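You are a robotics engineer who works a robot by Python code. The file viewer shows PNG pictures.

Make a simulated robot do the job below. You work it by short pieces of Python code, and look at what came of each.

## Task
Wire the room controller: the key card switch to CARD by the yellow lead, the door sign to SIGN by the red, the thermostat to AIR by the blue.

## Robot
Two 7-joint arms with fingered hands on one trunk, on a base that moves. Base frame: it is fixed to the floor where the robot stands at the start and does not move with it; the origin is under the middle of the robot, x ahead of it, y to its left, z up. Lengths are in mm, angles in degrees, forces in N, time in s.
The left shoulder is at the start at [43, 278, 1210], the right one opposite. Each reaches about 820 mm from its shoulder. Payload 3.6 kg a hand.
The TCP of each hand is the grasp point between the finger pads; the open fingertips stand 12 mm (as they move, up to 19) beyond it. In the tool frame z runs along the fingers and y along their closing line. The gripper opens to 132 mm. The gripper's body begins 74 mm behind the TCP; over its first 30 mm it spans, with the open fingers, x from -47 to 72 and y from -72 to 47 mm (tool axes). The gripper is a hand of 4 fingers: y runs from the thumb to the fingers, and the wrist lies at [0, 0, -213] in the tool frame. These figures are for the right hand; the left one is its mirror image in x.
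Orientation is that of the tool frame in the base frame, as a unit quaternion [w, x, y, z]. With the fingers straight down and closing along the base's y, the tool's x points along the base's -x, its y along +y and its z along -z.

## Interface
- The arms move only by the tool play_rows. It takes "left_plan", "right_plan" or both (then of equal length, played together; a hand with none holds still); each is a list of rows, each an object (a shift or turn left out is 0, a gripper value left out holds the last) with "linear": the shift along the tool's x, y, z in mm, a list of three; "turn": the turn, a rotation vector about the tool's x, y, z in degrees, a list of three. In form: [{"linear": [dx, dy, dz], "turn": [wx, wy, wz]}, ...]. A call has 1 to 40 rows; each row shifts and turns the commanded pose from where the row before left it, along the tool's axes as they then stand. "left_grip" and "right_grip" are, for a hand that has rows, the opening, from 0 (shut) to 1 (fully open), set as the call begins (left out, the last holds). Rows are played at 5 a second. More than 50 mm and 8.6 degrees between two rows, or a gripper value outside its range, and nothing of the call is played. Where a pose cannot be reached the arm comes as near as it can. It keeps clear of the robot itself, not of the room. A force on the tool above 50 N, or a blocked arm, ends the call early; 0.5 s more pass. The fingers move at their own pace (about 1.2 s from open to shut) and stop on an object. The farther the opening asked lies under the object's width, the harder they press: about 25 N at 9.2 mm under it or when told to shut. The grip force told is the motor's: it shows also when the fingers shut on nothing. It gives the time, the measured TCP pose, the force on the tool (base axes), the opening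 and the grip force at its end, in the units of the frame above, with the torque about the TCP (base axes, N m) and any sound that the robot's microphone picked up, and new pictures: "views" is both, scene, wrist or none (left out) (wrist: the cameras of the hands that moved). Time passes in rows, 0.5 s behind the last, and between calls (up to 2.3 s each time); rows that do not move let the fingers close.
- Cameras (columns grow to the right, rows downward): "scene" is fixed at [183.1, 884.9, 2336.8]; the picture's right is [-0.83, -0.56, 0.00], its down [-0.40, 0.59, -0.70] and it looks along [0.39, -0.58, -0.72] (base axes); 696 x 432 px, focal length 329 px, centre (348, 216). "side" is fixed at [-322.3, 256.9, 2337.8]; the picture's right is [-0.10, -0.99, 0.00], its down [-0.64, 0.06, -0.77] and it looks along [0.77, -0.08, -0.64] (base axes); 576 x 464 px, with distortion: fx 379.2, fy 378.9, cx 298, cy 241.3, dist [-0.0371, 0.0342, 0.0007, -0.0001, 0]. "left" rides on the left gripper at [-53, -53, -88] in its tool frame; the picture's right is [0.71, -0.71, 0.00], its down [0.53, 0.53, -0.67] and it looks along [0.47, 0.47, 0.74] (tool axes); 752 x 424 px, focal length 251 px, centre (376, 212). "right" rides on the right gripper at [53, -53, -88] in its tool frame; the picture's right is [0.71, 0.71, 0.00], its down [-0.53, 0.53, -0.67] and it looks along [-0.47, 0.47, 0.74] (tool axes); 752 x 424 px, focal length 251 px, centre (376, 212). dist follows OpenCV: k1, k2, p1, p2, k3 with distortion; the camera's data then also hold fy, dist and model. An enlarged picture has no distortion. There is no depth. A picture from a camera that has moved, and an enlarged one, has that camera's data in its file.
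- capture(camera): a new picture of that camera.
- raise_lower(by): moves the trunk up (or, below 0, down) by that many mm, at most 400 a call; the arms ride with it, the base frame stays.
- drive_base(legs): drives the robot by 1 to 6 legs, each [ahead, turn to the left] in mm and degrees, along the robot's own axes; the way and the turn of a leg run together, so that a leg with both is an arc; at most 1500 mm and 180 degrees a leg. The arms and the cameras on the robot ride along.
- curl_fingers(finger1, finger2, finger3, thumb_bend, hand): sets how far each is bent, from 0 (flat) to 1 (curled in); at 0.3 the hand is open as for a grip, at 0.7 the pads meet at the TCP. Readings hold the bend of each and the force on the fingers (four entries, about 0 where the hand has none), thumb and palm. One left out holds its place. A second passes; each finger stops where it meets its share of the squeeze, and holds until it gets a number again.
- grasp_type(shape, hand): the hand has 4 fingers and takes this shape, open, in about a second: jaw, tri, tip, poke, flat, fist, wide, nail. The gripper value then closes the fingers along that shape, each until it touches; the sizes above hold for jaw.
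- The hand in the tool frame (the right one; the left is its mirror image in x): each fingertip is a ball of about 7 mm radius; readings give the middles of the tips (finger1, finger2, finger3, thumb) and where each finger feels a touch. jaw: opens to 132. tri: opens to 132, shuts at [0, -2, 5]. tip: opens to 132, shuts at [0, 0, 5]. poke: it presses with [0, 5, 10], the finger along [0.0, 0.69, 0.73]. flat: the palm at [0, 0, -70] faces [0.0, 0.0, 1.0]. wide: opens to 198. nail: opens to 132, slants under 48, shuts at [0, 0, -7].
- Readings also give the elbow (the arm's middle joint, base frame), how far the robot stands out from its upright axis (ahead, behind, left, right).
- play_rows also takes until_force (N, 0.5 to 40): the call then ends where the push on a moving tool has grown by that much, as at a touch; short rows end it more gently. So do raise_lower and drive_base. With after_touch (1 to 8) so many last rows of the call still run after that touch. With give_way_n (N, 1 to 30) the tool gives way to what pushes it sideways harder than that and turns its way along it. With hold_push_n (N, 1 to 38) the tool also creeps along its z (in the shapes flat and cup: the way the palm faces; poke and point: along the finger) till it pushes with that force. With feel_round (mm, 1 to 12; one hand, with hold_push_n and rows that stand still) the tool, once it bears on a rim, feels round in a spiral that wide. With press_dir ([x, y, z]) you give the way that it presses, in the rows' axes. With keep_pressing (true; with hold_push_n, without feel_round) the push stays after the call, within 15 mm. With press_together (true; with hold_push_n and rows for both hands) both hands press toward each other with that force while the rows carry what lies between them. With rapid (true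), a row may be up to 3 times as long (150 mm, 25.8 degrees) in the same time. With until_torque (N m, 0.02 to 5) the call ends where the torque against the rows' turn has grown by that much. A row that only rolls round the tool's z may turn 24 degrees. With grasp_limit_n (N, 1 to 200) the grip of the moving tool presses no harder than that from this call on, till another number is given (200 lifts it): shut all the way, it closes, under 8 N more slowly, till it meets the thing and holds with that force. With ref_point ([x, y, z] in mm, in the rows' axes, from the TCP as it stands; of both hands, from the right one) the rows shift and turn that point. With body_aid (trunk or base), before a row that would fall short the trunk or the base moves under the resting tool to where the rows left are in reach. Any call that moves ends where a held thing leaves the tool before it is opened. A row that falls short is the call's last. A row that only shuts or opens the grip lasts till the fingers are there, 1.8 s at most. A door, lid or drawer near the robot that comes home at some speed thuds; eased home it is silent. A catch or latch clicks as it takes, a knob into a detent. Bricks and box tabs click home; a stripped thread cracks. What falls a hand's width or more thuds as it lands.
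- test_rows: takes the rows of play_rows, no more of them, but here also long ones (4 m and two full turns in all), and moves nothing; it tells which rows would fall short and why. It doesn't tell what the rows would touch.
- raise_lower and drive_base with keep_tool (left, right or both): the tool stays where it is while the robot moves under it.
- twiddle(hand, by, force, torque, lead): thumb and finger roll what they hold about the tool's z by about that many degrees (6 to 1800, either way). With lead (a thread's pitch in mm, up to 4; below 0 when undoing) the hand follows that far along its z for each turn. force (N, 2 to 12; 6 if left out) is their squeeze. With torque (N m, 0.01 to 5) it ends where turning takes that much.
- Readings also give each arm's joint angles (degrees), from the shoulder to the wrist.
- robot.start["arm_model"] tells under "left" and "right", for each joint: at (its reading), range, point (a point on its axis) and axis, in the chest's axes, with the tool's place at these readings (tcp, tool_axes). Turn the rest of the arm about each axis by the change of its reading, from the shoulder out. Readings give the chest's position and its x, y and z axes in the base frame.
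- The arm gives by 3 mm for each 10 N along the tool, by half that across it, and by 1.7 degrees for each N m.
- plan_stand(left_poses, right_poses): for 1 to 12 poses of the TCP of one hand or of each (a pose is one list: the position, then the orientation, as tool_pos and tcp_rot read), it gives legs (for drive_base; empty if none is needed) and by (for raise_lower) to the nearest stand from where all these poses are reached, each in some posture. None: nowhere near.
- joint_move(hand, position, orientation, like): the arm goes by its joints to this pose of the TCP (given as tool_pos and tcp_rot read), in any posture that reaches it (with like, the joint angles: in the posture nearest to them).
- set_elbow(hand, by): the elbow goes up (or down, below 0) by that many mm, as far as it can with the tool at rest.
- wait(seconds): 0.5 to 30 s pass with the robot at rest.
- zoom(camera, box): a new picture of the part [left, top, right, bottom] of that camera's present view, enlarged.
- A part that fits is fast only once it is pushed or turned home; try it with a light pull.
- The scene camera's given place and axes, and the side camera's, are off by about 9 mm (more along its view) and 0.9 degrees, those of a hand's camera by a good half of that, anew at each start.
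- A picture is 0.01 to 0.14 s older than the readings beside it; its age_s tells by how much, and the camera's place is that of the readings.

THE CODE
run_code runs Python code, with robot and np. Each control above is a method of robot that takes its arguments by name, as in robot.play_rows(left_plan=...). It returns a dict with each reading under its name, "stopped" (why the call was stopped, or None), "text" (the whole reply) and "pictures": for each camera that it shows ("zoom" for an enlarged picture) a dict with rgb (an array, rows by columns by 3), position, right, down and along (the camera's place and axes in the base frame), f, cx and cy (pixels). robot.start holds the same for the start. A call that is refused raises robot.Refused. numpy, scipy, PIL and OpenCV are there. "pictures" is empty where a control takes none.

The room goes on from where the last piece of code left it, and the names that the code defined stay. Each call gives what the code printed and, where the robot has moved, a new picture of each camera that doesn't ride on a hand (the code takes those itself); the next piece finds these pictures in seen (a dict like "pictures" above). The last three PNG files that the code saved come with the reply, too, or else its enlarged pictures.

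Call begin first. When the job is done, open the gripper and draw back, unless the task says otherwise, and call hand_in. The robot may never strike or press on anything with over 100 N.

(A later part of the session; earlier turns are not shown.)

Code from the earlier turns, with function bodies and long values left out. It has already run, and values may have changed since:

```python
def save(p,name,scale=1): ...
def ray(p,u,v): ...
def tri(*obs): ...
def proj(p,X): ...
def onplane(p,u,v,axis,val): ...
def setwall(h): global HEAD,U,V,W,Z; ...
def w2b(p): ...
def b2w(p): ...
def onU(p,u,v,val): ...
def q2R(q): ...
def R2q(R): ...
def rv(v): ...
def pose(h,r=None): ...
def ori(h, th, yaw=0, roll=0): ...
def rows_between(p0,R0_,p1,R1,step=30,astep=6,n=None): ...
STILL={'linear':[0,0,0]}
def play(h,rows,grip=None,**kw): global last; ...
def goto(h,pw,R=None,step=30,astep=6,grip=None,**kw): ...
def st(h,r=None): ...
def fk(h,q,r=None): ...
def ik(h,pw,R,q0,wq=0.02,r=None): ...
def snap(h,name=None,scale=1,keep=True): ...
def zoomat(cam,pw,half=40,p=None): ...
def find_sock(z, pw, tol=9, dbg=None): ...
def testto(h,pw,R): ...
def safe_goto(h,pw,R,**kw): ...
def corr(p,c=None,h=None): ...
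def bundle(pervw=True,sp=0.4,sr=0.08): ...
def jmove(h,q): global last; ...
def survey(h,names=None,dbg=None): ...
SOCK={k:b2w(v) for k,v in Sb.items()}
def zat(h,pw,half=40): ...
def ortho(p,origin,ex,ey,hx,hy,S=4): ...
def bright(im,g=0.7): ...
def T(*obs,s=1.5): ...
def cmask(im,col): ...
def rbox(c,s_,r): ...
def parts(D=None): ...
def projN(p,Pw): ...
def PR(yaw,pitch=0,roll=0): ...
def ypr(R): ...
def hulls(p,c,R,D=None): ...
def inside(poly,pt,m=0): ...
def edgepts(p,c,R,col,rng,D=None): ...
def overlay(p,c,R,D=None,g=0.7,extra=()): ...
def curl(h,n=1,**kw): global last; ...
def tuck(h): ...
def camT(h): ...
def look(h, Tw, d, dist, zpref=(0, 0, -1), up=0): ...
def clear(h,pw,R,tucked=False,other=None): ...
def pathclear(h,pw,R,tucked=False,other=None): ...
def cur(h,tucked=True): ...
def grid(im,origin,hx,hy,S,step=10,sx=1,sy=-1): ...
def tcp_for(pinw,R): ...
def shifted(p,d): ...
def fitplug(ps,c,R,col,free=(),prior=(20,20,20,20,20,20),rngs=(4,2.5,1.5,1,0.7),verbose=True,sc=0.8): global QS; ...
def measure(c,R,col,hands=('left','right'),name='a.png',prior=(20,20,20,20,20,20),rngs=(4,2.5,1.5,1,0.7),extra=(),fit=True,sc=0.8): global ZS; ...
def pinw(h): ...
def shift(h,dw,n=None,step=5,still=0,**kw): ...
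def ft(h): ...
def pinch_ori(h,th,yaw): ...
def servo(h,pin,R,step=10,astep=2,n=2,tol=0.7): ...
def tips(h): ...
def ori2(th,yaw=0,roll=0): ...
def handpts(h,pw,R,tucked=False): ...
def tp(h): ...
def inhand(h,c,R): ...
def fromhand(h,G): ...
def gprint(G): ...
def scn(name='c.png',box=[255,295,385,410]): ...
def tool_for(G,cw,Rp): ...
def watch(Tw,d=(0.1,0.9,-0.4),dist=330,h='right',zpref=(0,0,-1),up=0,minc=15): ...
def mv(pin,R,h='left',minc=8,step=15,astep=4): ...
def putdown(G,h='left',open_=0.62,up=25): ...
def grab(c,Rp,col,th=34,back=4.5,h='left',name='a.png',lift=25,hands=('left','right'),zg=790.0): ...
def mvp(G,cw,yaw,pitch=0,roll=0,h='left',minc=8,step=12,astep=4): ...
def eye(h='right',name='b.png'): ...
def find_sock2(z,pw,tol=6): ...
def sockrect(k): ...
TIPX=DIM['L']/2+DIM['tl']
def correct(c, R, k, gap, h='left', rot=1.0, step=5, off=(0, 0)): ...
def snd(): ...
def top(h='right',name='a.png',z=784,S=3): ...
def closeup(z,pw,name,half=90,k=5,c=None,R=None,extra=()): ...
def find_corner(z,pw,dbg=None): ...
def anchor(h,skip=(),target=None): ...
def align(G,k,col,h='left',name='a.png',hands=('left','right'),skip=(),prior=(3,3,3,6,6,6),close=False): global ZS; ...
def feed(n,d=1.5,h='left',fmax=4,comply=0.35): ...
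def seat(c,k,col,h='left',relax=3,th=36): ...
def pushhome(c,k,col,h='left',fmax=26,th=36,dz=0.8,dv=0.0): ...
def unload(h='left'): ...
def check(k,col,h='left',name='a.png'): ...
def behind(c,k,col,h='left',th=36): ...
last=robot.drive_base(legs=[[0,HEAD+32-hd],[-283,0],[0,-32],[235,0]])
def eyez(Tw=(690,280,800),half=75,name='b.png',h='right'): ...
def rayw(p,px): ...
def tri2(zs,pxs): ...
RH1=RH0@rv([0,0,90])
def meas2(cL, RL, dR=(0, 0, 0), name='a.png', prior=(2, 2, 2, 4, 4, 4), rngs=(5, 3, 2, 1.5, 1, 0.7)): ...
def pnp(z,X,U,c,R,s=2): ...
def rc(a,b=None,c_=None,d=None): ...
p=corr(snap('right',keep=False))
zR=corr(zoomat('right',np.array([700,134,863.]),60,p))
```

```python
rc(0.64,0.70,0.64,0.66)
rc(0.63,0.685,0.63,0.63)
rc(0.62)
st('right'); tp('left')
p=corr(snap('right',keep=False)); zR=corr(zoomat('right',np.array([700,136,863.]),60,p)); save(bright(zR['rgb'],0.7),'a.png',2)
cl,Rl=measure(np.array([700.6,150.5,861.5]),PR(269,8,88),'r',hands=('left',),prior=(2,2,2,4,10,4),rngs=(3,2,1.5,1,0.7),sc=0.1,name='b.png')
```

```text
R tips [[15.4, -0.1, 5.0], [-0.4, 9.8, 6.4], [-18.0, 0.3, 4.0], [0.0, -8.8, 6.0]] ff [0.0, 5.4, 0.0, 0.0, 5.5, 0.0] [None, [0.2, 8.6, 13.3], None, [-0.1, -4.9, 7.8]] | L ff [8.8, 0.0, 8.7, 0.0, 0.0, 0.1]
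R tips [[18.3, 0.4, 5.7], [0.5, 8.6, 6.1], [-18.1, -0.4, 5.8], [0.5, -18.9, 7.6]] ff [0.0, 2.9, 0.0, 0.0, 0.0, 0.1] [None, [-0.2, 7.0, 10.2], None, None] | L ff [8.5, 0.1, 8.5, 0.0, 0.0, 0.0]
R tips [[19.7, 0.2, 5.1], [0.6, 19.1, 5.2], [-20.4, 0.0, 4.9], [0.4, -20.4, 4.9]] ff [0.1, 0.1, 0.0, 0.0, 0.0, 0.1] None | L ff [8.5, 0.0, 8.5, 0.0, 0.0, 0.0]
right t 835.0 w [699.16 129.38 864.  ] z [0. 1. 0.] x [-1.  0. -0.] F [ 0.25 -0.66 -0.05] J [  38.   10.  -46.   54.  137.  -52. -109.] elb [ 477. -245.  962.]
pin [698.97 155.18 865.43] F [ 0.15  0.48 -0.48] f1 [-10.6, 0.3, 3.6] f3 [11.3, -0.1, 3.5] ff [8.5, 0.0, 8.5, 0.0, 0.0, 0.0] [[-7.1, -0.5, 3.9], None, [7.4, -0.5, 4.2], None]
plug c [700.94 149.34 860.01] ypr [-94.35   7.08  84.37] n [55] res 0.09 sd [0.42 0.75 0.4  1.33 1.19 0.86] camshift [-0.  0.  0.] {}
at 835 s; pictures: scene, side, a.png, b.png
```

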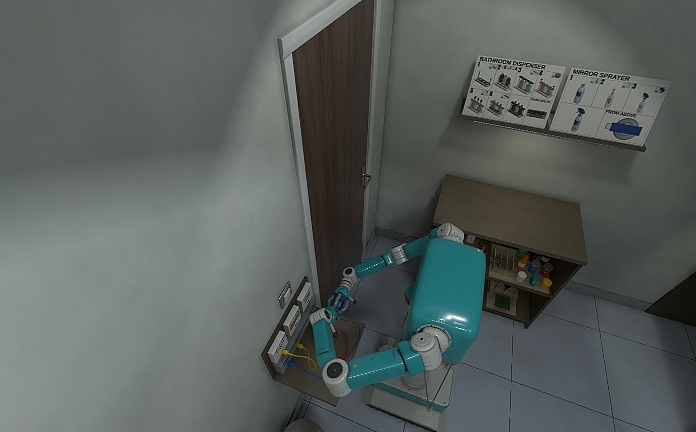

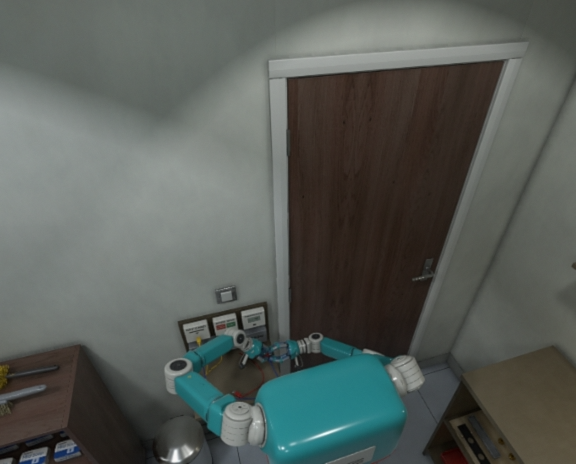

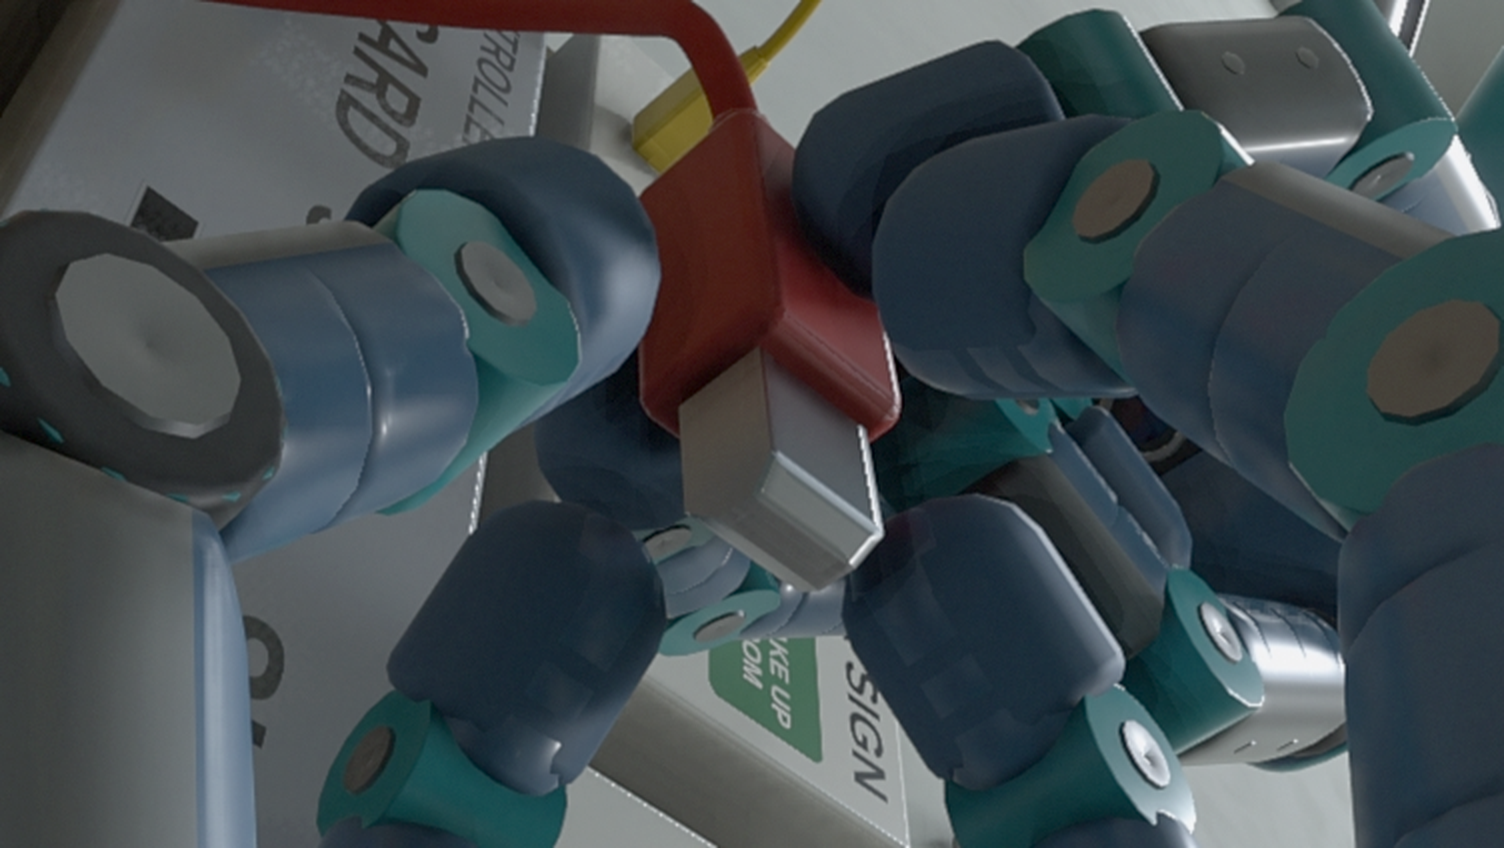

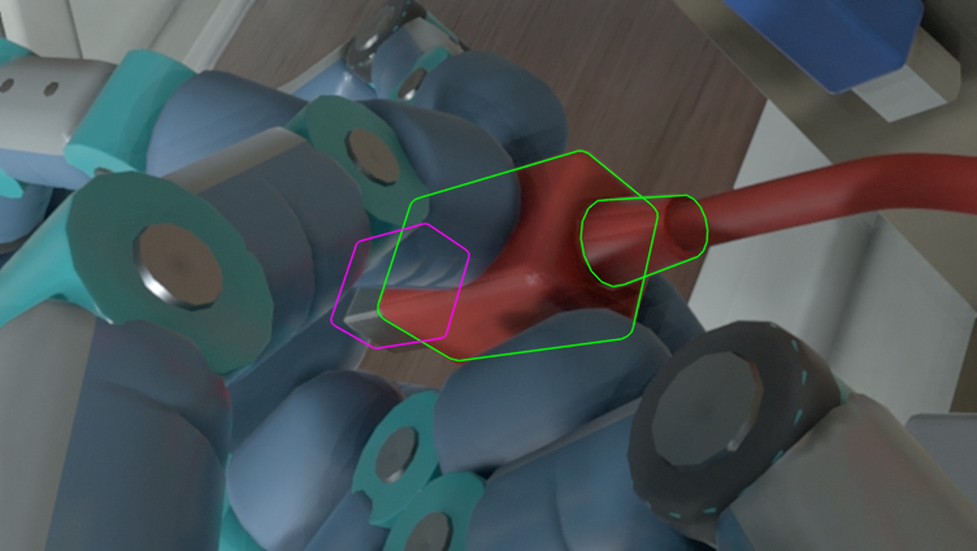

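```python
shift('right',(0,-1.5,0.8),n=1,still=2)
play('right',[STILL]*4,grip=0.2); print(last['right_fingertips'],last['right_gripper_width'],last['right_finger forces'])
play('right',[STILL]*12,grip=0.0,grasp_limit_n=7)
print(last['right_finger forces'],last.get('right_touch'),last['right_fingertips'],last['right_gripper_width'],last['right_grip_force']); st('right'); tp('left')
p=corr(snap('right',keep=False)); zR=corr(zoomat('right',np.array([700,136,863.]),60,p)); save(bright(zR['rgb'],0.7),'a.png',1.5)
```

```text
[[19.7, 0.2, 5.1], [0.4, 19.7, 4.5], [-20.4, 0.0, 4.9], [0.4, -20.4, 4.9]] 26.2 [0.1, 0.0, 0.0, 0.1, 0.1, 0.0]
[6.0, 5.3, 4.3, 0.0, 5.6, 0.1] [[5.5, -0.1, 7.7], [0.0, 7.5, 5.8], [-2.4, 0.5, 5.9], [0.1, -4.3, 6.7]] [[8.9, 0.2, 5.9], [0.0, 11.2, 5.7], [-8.0, 0.7, 5.8], [0.4, -9.8, 5.2]] 4.9 5.1
right t 839.8 w [698.57 128.99 864.1 ] z [ 0.  1. -0.] x [-1.  0.  0.] F [-0.38 -0.54  0.09] J [  38.   10.  -46.   54.  137.  -52. -109.] elb [ 478. -243.  962.]
pin [699.04 155.47 865.33] F [ 0.33  0.64 -0.24] f1 [-10.6, 0.3, 3.6] f3 [11.3, -0.1, 3.5] ff [8.4, 0.1, 8.9, 0.0, 0.0, 0.0] [[-7.1, 0.6, 4.0], None, [7.1, 0.2, 3.8], None]
at 840 s; pictures: scene, side, a.png
```

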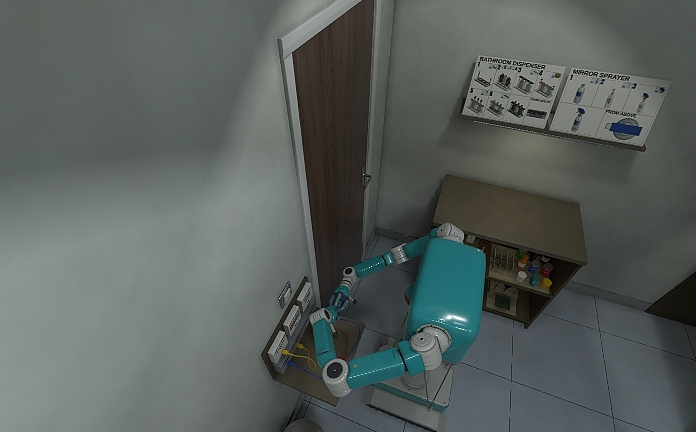

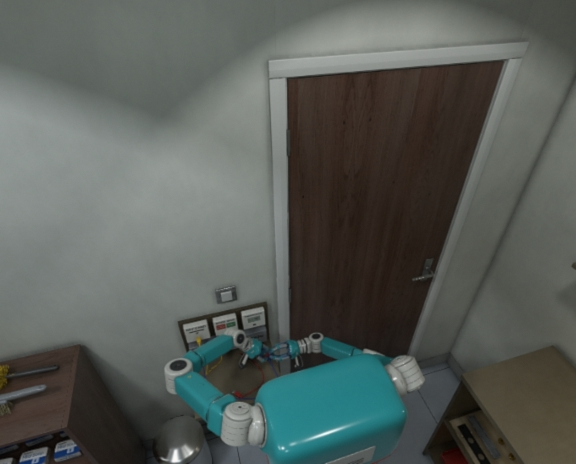

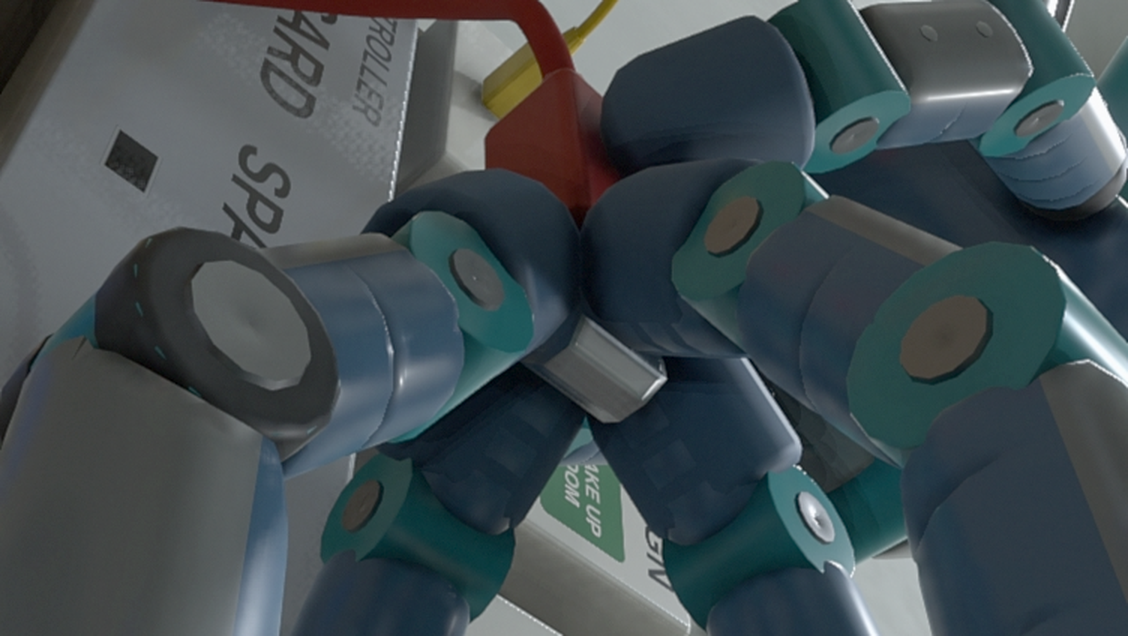

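```python
curl('left',1,finger1=0.665,finger3=0.665); tp('left'); print(last['right_finger forces'])
curl('left',1,finger1=0.62,finger3=0.62); tp('left'); print(last['right_finger forces'],last['right_fingertips'])
shift('left',(0,8,16),step=4,still=2); print(last['right_finger forces'],last['right_fingertips'])
cl,Rl=measure(np.array([700.6,150,860.5]),PR(269,5,88),'r',hands=('left',),prior=(3,3,3,6,10,6),rngs=(3,2,1.5,1,0.7),sc=0.1,name='b.png')
p=corr(snap('right',keep=False)); zR=corr(zoomat('right',np.array([700,136,863.]),90,p)); save(bright(zR['rgb'],0.7),'a.png',1.5)
```

```text
pin [698.98 155.18 865.33] F [ 0.01  0.03 -0.14] f1 [-13.9, 0.3, 4.9] f3 [13.4, -0.2, 4.4] ff [0.1, 0.0, 0.2, 0.0, 0.0, 0.1] None
[5.3, 5.4, 4.4, 0.0, 5.7, 0.0]
pin [698.9  155.3  865.33] F [ 0.11  0.07 -0.08] f1 [-20.4, -0.6, 6.5] f3 [19.9, -0.2, 5.1] ff [0.0, 0.0, 0.0, 0.1, 0.0, 0.0] None
[5.0, 5.3, 4.6, 0.0, 5.7, 0.0] [[8.9, 0.2, 5.9], [0.0, 11.2, 5.7], [-8.0, 0.7, 5.8], [0.4, -9.8, 5.2]]
[5.4, 5.3, 5.0, 0.0, 5.8, 0.0] [[8.8, -0.1, 4.8], [0.0, 11.2, 5.7], [-8.0, 0.7, 5.8], [0.4, -9.8, 5.2]]
plug c [700.91 150.89 861.66] ypr [-91.39   5.58  88.33] n [78] res 0.07 sd [0.28 0.49 0.31 1.13 0.61 0.66] camshift [-0. -0. -0.] {}
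at 844 s; pictures: scene, side, b.png, a.png
```

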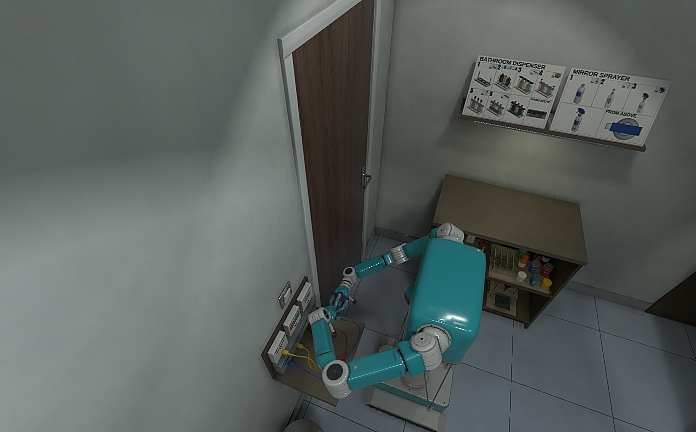

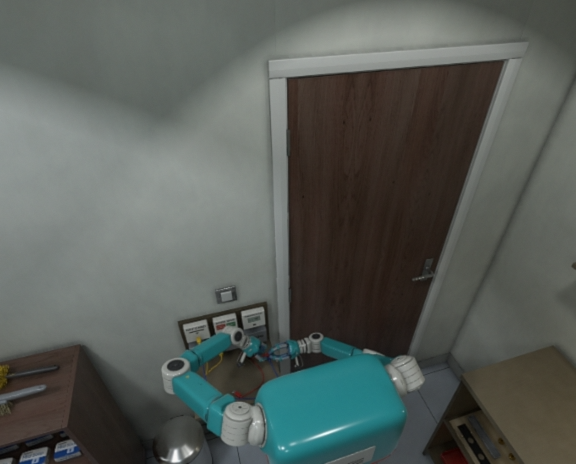

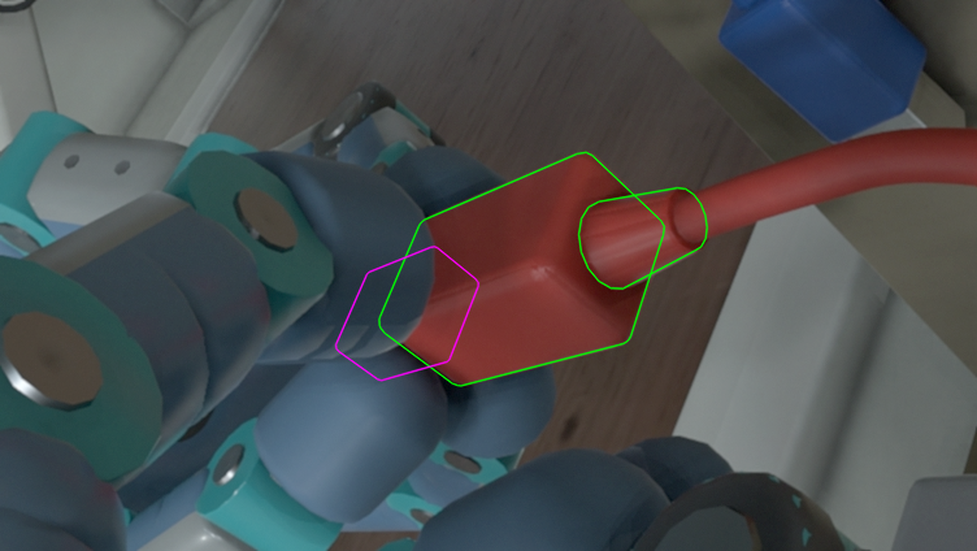

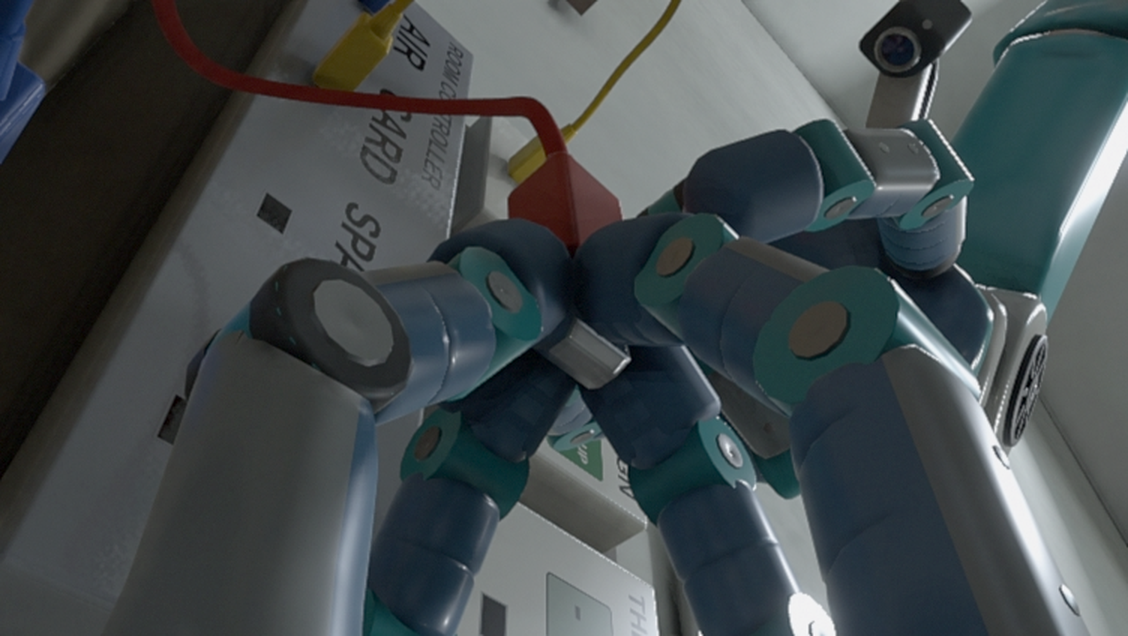

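```python
play('right',[{'turn':[0,0,5.0]}]*18+[STILL]*3); st('right'); print(last['right_finger forces'],last['right_fingertips'])
cl,Rl=measure(np.array([699.5,151,862.]),PR(265,0,0),'r',hands=('left',),prior=(3,3,3,8,8,8),rngs=(4,3,2,1.5,1,0.7),sc=0.1,name='b.png')
p=corr(snap('right',keep=False)); save(bright(p['rgb'],0.7),'a.png',1.5); scn('c.png',[275,275,405,390])
```

```text
right t 848.2 w [699.37 128.92 864.8 ] z [0. 1. 0.] x [ 0. -0.  1.] F [0.1  0.01 0.3 ] J [ 39.  11. -47.  54. 139. -52. -20.] elb [ 482. -246.  967.]
[5.3, 5.4, 5.1, 0.1, 5.2, 0.0] [[8.8, -0.1, 4.8], [0.0, 11.2, 5.7], [-8.0, 0.7, 5.8], [-0.1, -10.3, 6.7]]
plug c [700.43 151.52 863.9 ] ypr [-89.1    1.61   0.7 ] n [71] res 0.06 sd [0.26 0.43 0.28 1.07 0.56 0.53] camshift [-0. -0. -0.] {}
at 848 s; pictures: scene, side, b.png, a.png, c.png
```

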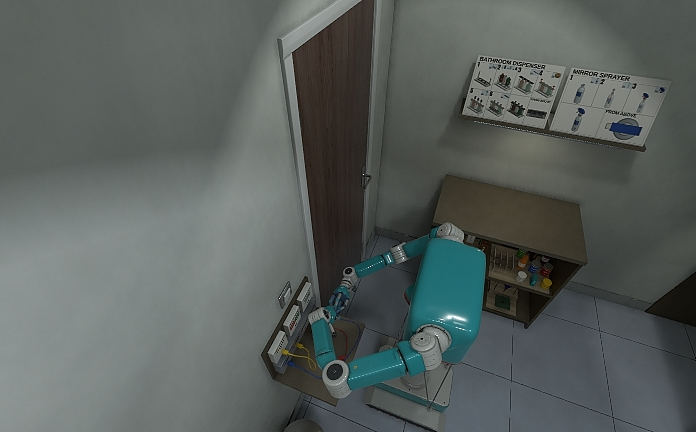

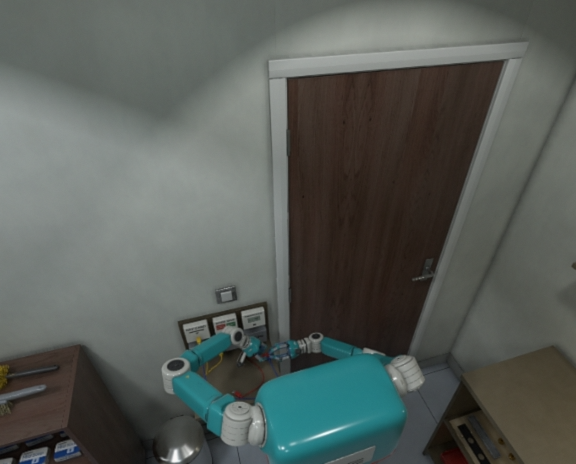

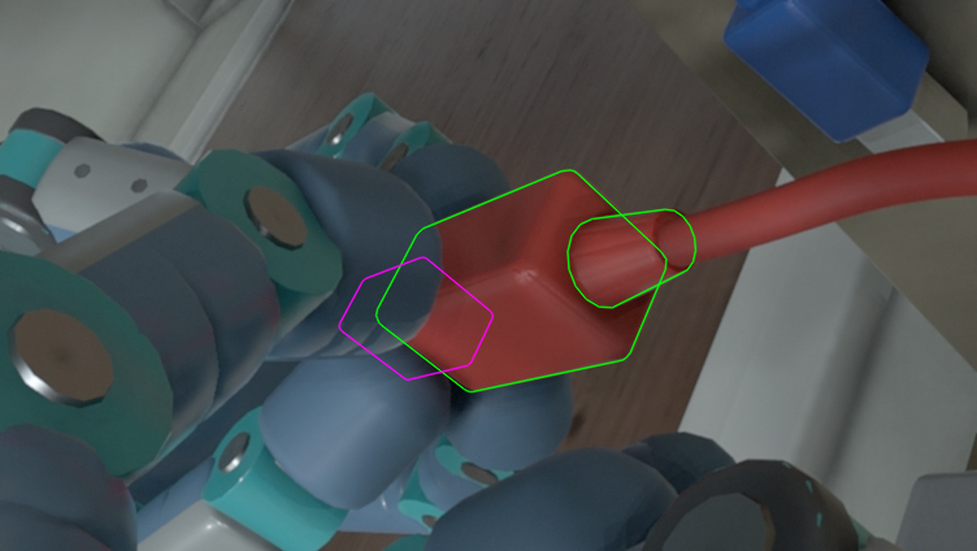

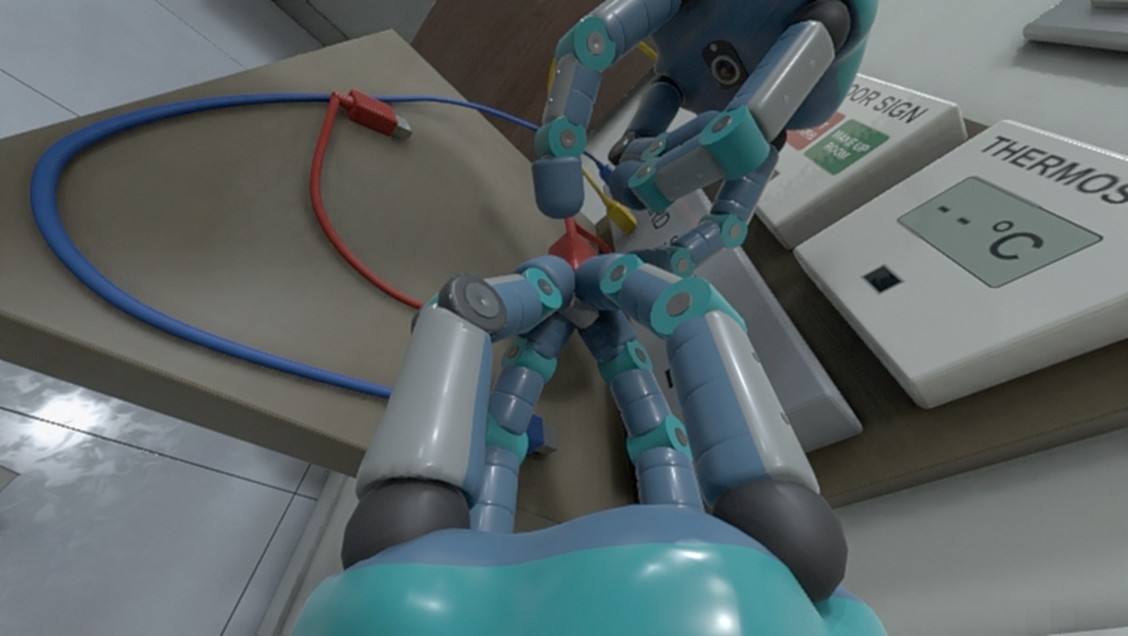

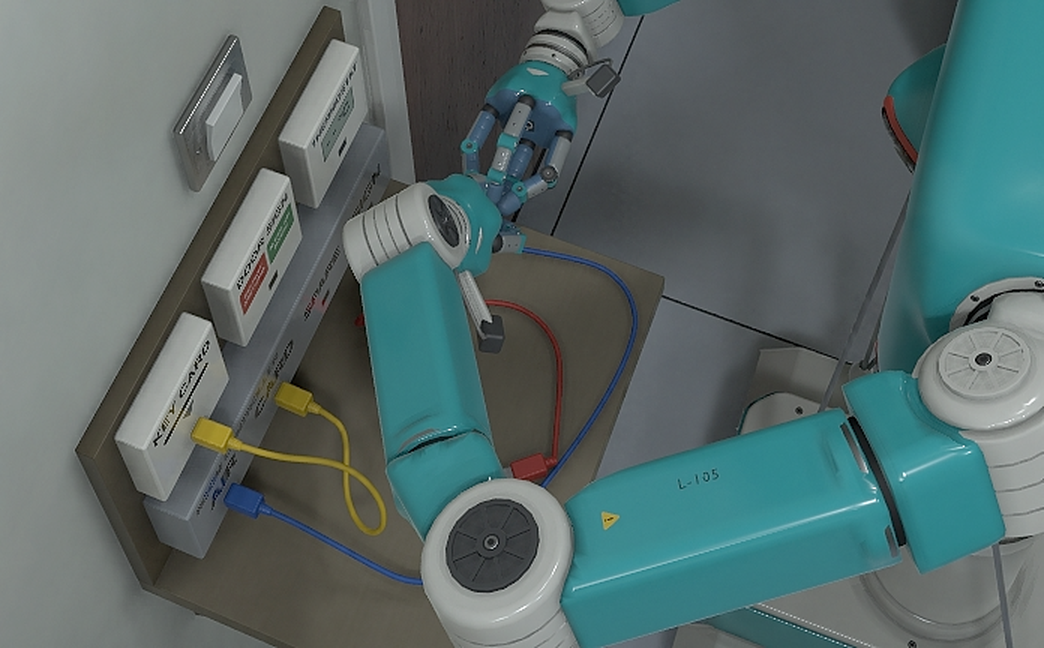

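```python
yaw=ypr(Rl)[0]%360
tgt=cl-Rl[:,0]*6+Rl[:,2]*1.8-Rl[:,1]*0.6
servo('left',tgt+[0,3,10],ori2(39,yaw),step=4,astep=1)
cl,Rl=measure(cl,Rl,'r',hands=('left',),prior=(2,2,2,3,3,3),rngs=(2,1.5,1,0.7),sc=0.1,name=None)
tgt=cl-Rl[:,0]*6+Rl[:,2]*1.8-Rl[:,1]*0.6
shift('left',tgt-pinw('left'),step=3,still=3); tp('left'); print(tgt)
cl,Rl=measure(cl,Rl,'r',hands=('left',),prior=(2,2,2,3,3,3),rngs=(2,1.5,1,0.7),sc=0.1,name='b.png'); gprint(inhand('left',cl,Rl))
p=corr(snap('right',keep=False)); zR=corr(zoomat('right',np.array([700,146,863.]),60,p)); save(bright(zR['rgb'],0.7),'a.png',1.5)
```

```text
pin [699.97 160.52 876.01] want [699.71 160.55 875.52]
plug c [698.76 151.92 864.64] ypr [-89.     2.2    0.42] n [72] res 0.04 sd [0.28 0.45 0.23 0.84 0.42 0.56] camshift [ 0. -0. -0.] {}
pin [698.56 156.32 866.01] F [-0.04  0.16  0.24] f1 [-20.4, -0.6, 6.5] f3 [19.9, -0.2, 5.1] ff [0.0, 0.1, 0.0, 0.1, 0.0, 0.1] None
[698.04 157.97 866.21]
plug c [699.8  152.76 864.8 ] ypr [-88.09   2.1   -0.38] n [65] res 0.09 sd [0.42 0.72 0.31 0.86 0.52 0.64] camshift [-0. -0. -0.] {}
in hand [1.19 2.03 8.19] tilt 36.9 yaw 1.0 roll -0.0
at 855 s; pictures: scene, side, b.png, a.png
```

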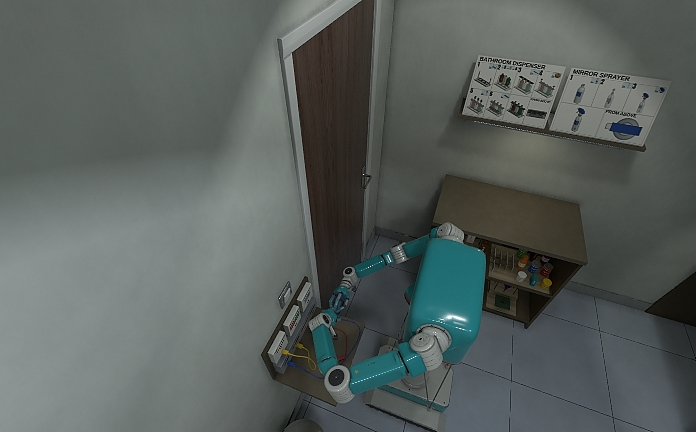

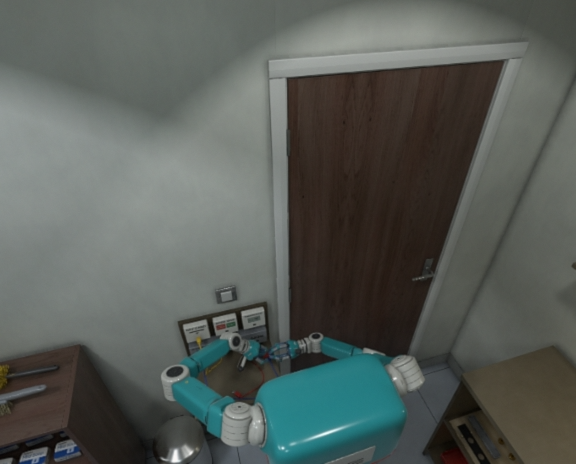

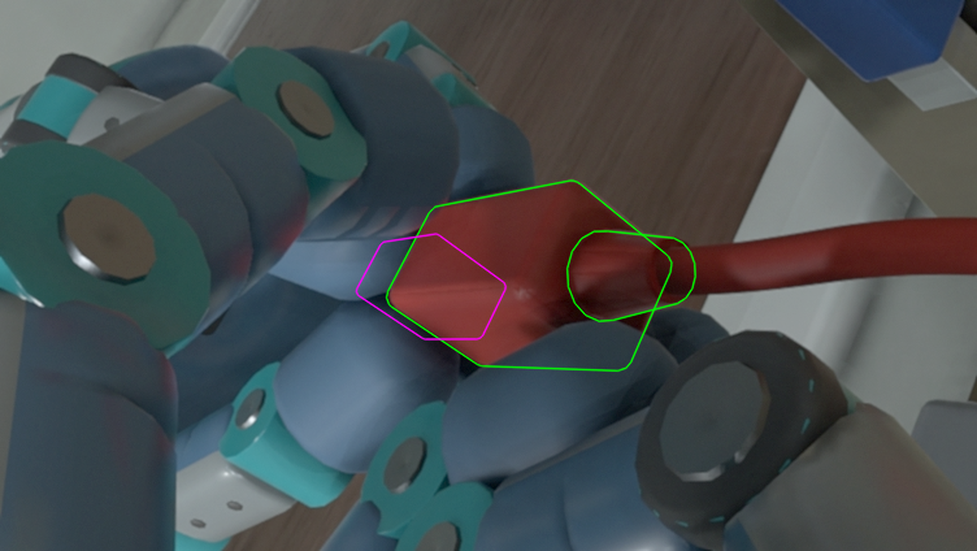

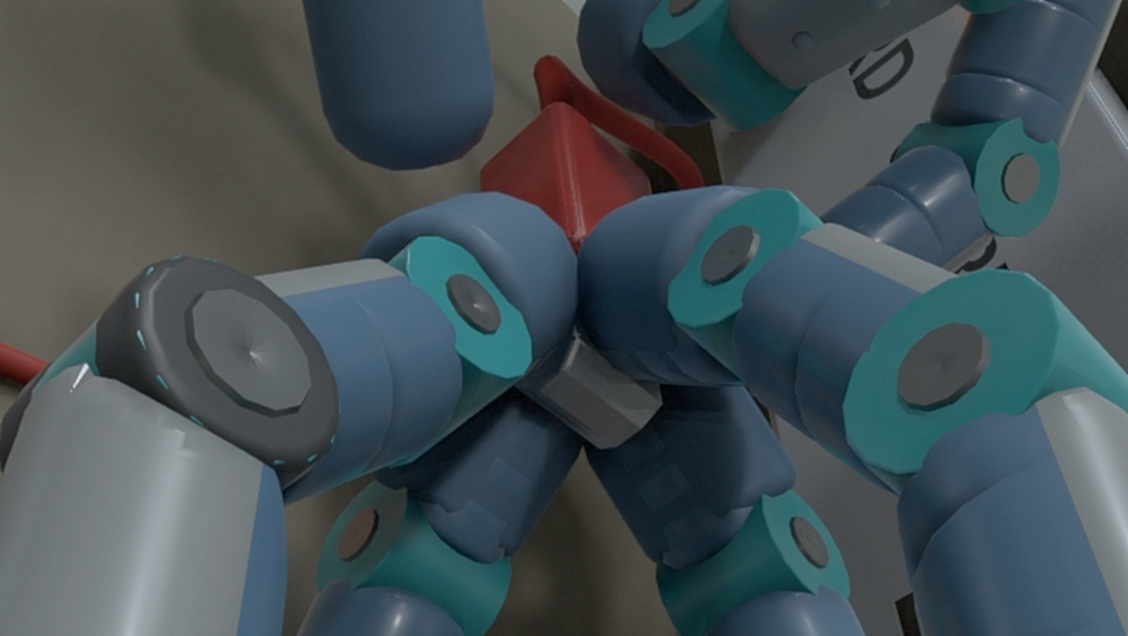

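```python
shift('left',(0.3,2.3,1.0),n=1,still=3)
for a in (0.645,0.66,0.8): curl('left',1,finger1=a,finger3=a); tp('left')
print(last['right_finger forces'])
play('right',[STILL]*5,grip=0.2); print(last['right_finger forces'],last['right_fingertips'])
shift('right',(0,-30,0),step=5,still=1); tp('left')
cl,Rl=measure(cl,Rl,'r',hands=('left',),prior=(2,2,2,3,5,3),rngs=(2,1.5,1,0.7),sc=0.1,name='a.png'); G=inhand('left',cl,Rl); gprint(G)
```

```text
pin [698.13 161.02 867.91] F [ 0.29 -0.11 -0.07] f1 [-18.0, 0.2, 6.9] f3 [17.3, 0.2, 4.8] ff [0.0, 0.0, 0.1, 0.0, 0.0, 0.1] None
pin [698.46 161.05 868.01] F [-0.06  0.23 -0.01] f1 [-13.7, -0.4, 5.7] f3 [13.1, 0.7, 4.9] ff [1.3, 0.0, 2.1, 0.0, 0.0, 0.1] [[-9.8, 0.1, 5.2], None, [7.0, 0.3, 3.9], None]
pin [698.28 160.68 867.71] F [ 0.53 -0.98  0.08] f1 [-12.0, -0.7, 3.9] f3 [12.1, 0.7, 3.9] ff [7.4, 0.0, 8.3, 0.1, 0.1, 0.1] [[-8.4, -0.3, 4.2], None, [8.2, -0.2, 4.0], None]
[5.7, 5.3, 3.9, 0.1, 6.3, 0.1]
[0.0, 0.0, 0.1, 0.0, 0.1, 0.0] [[19.6, 0.3, 5.3], [-0.7, 19.5, 4.6], [-18.9, 0.4, 4.3], [0.6, -19.5, 4.5]]
pin [698.13 161.02 867.91] F [-0.41  0.5   0.2 ] f1 [-12.0, -0.7, 3.9] f3 [12.1, 0.7, 3.9] ff [8.0, 0.0, 8.0, 0.1, 0.0, 0.1] [[-7.5, -0.1, 3.5], None, [8.2, -0.7, 3.8], None]
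plug c [699.76 154.69 864.17] ypr [-88.94   1.82  -1.7 ] n [43] res 0.04 sd [0.54 0.82 0.34 0.9  0.56 0.82] camshift [ 0. -0.  0.] {}
in hand [ 1.55  2.59 11.89] tilt 37.2 yaw 0.3 roll -1.4
at 864 s; pictures: scene, side, a.png
```

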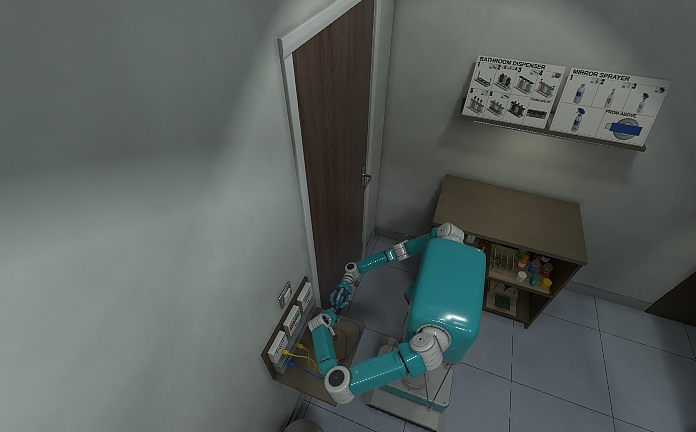

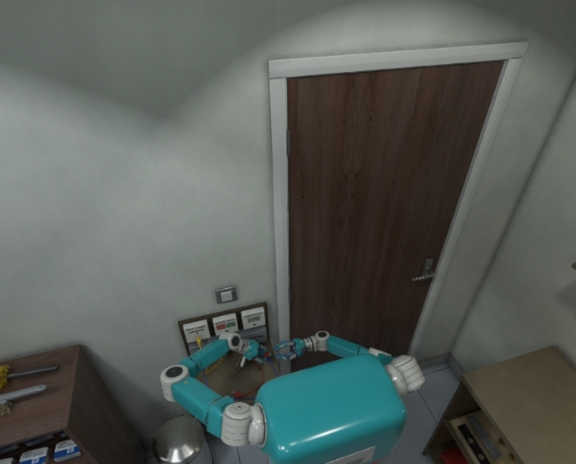

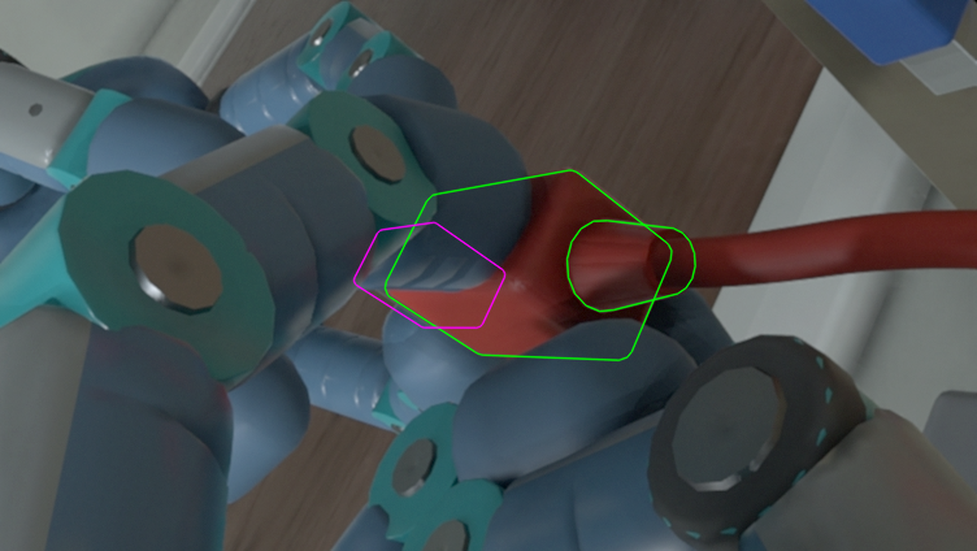

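```python
goto('right',[690,-40,880],RH1,step=15)
play('right',[{'turn':[0,0,-7.5]}]*12,grip=1.0,grasp_limit_n=200); st('right')
print(last['right_fingertips'])
watch((770,170,846),d=(0.3,0.88,-0.35),dist=380)
k='SIGN'
mvp(G,(725,160,855),315,step=5,astep=2)
mvp(G,(SOCK[k][0]-58,SOCK[k][1],SOCK[k][2]),0,step=5,astep=2)
watch((785,170,846),d=(0.3,0.88,-0.35),dist=325)
play('left',[STILL]*2)
c,R_,G=align(G,k,'r')
eyez((720,200,820),90,'b.png')
```

```text
right t 869.4 w [691.96 -40.26 879.6 ] z [-0.  1.  0.] x [-1. -0. -0.] F [-0.58  0.64 -0.3 ] J [ 24.  23. -24.  69. 124. -70. -98.] elb [ 417. -338.  947.]
[[73.1, 0.5, 4.8], [0.2, 72.9, 5.0], [-73.0, -0.1, 4.7], [0.6, -73.5, 6.0]]
watch [689.38 -55.79 934.53] {'frame': 65, 'wall': 76, 'shelf': 134}
right t 872.7 w [687.74 -53.78 934.8 ] z [ 0.15  0.44 -0.88] x [-0.87 -0.36 -0.33] F [-0.3  -0.08 -0.01] J [ 51.  44. -50. 109.  70. -74. -50.] elb [ 514. -398. 1081.]
{'ctrl': 45, 'dev': 60, 'shelf': 71} left t 877.8 w [716.73 164.68 862.5 ] z [ 0.44 -0.42 -0.79] x [0.71 0.7  0.02] F [0.2  0.47 0.6 ] J [ 56.  49. -75. 108.  44. -46.  35.] elb [ 502.  506. 1102.]
{'ctrl': 52, 'shelf': 63, 'dev': 71} left t 882.8 w [733.14 169.26 853.7 ] z [ 0.6   0.01 -0.8 ] x [0.   1.   0.02] F [ 0.   0.  -0.5] J [ 50.  32. -66. 105.  21. -83.  77.] elb [ 505.  437. 1037.]
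watch [720.99  -7.07 915.15] {'frame': 40, 'other': 55, 'wall': 55}
right t 884.3 w [720.91  -7.18 915.1 ] z [ 0.15  0.43 -0.89] x [-0.87 -0.36 -0.32] F [ 0.15  0.02 -0.1 ] J [ 55.  35. -53.  97.  68. -72. -52.] elb [ 542. -345. 1073.]
 anchor left ['SIGN-corner 7.3 4.7'] [ 0.26 -0.78 -0.29 -0.01  0.01 -0.03] res 0.02
 anchor right ['SIGN', 'SPARE', 'DOOR', 'THERMO'] [ 0.11 -0.83  0.39 -0.03  0.02 -0.05] res 0.08
plug c [742.3  168.57 848.24] ypr [0.52 6.58 0.4 ] n [45, 57] res 0.11 sd [0.21 0.3  0.17 0.64 0.36 0.77] camshift [-0.22  0.13  0.15  0.12 -0.07 -0.09] {}
 tip - socket [-31.3   -1.67   5.12] ypr [0.52 6.58 0.4 ]
in hand [-0.54  3.96  9.84] tilt 30.6 yaw 0.8 roll -0.6
at 891 s; pictures: scene, side, a.png, b.png
```

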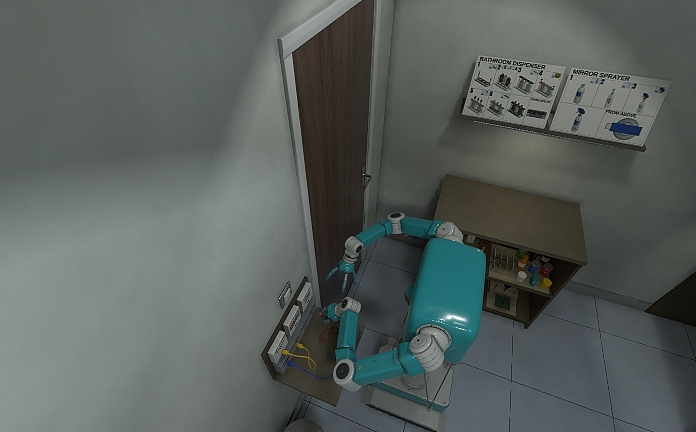

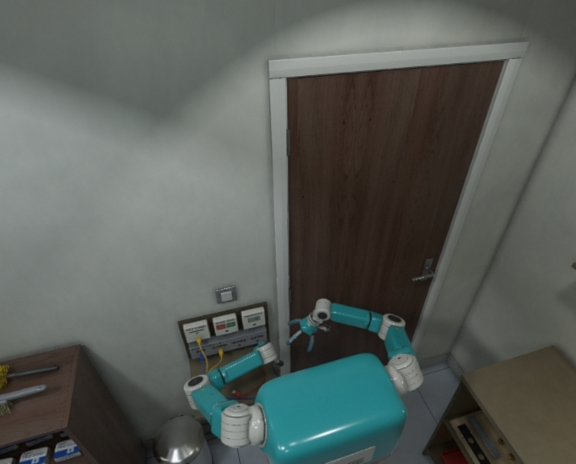

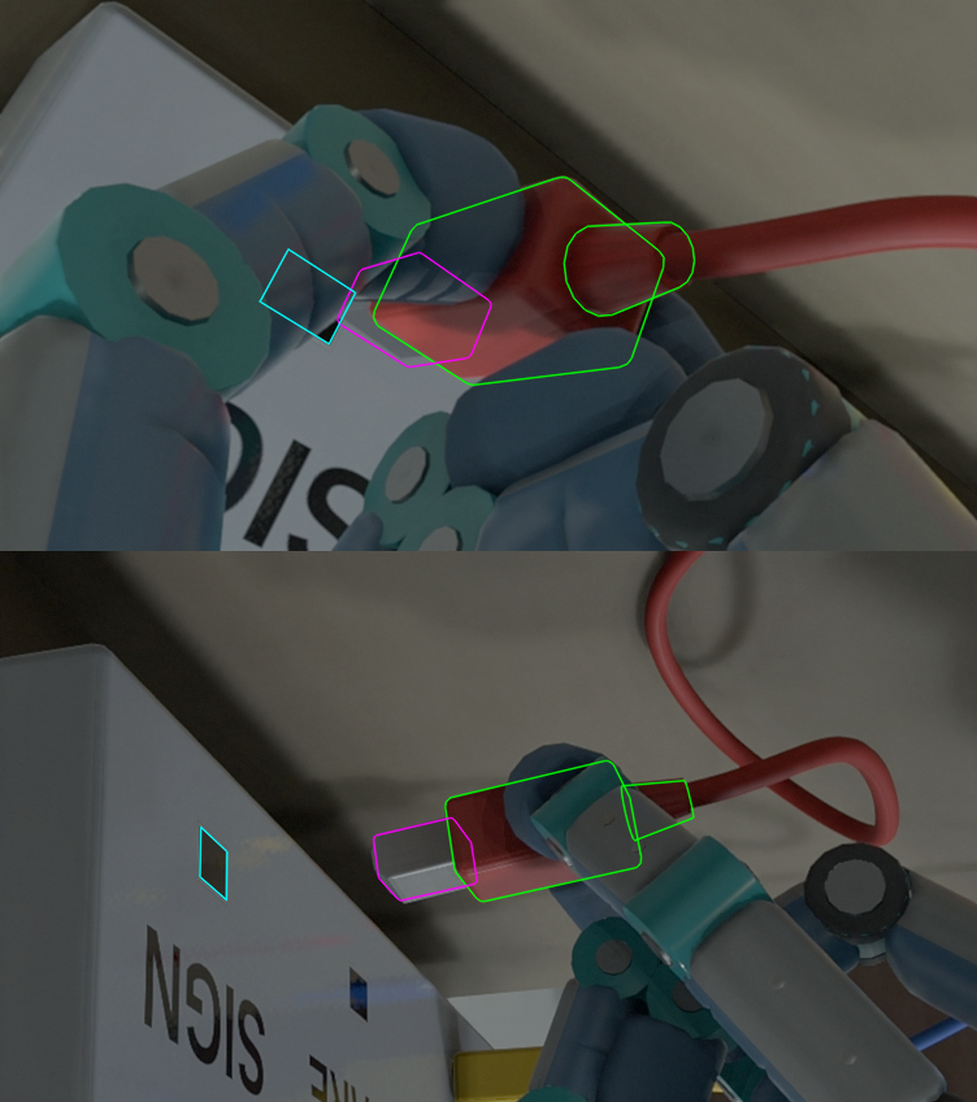

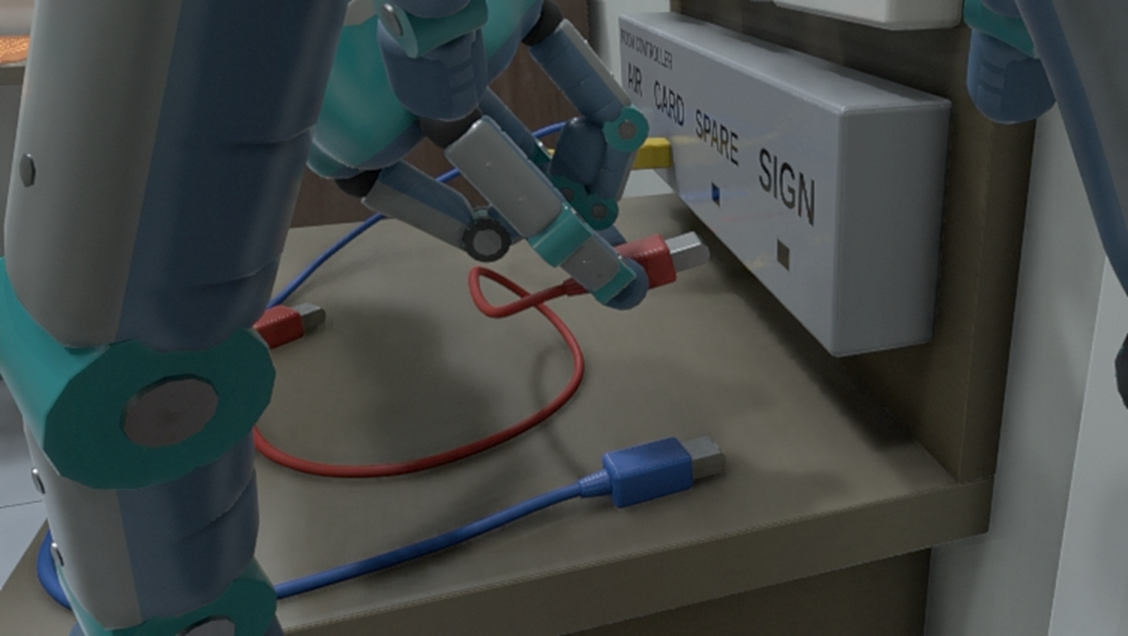

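```python
R_a=R_@rv([0,-1.0,0])
correct(c,R_a,k,6,rot=1.0)
c,R_,G=align(inhand('left',np.array(SOCK[k])-[6+TIPX,0,0],PR(0,1)),k,'r',close=True)
print(last['time_s'])
```

```text
anchor left [] [0. 0. 0. 0. 0. 0.] res None
 anchor right ['SIGN', 'SPARE', 'DOOR', 'THERMO'] [ 0.15 -0.87  0.37 -0.03  0.03 -0.05] res 0.08
plug c [767.93 170.87 846.66] ypr [-3.74  8.12  1.93] n [48, 59] res 0.05 sd [0.31 0.79 0.35 0.77 0.44 0.65] camshift [-0.94  0.3  -0.63  0.02 -0.01  0.02] {}
 tip - socket [-5.82 -1.35  4.26] ypr [-3.74  8.12  1.93]
in hand [ 0.93  4.53 11.16] tilt 21.4 yaw -2.6 roll 0.7
895.4
at 898 s; pictures: scene, side, a.png, b.png
```

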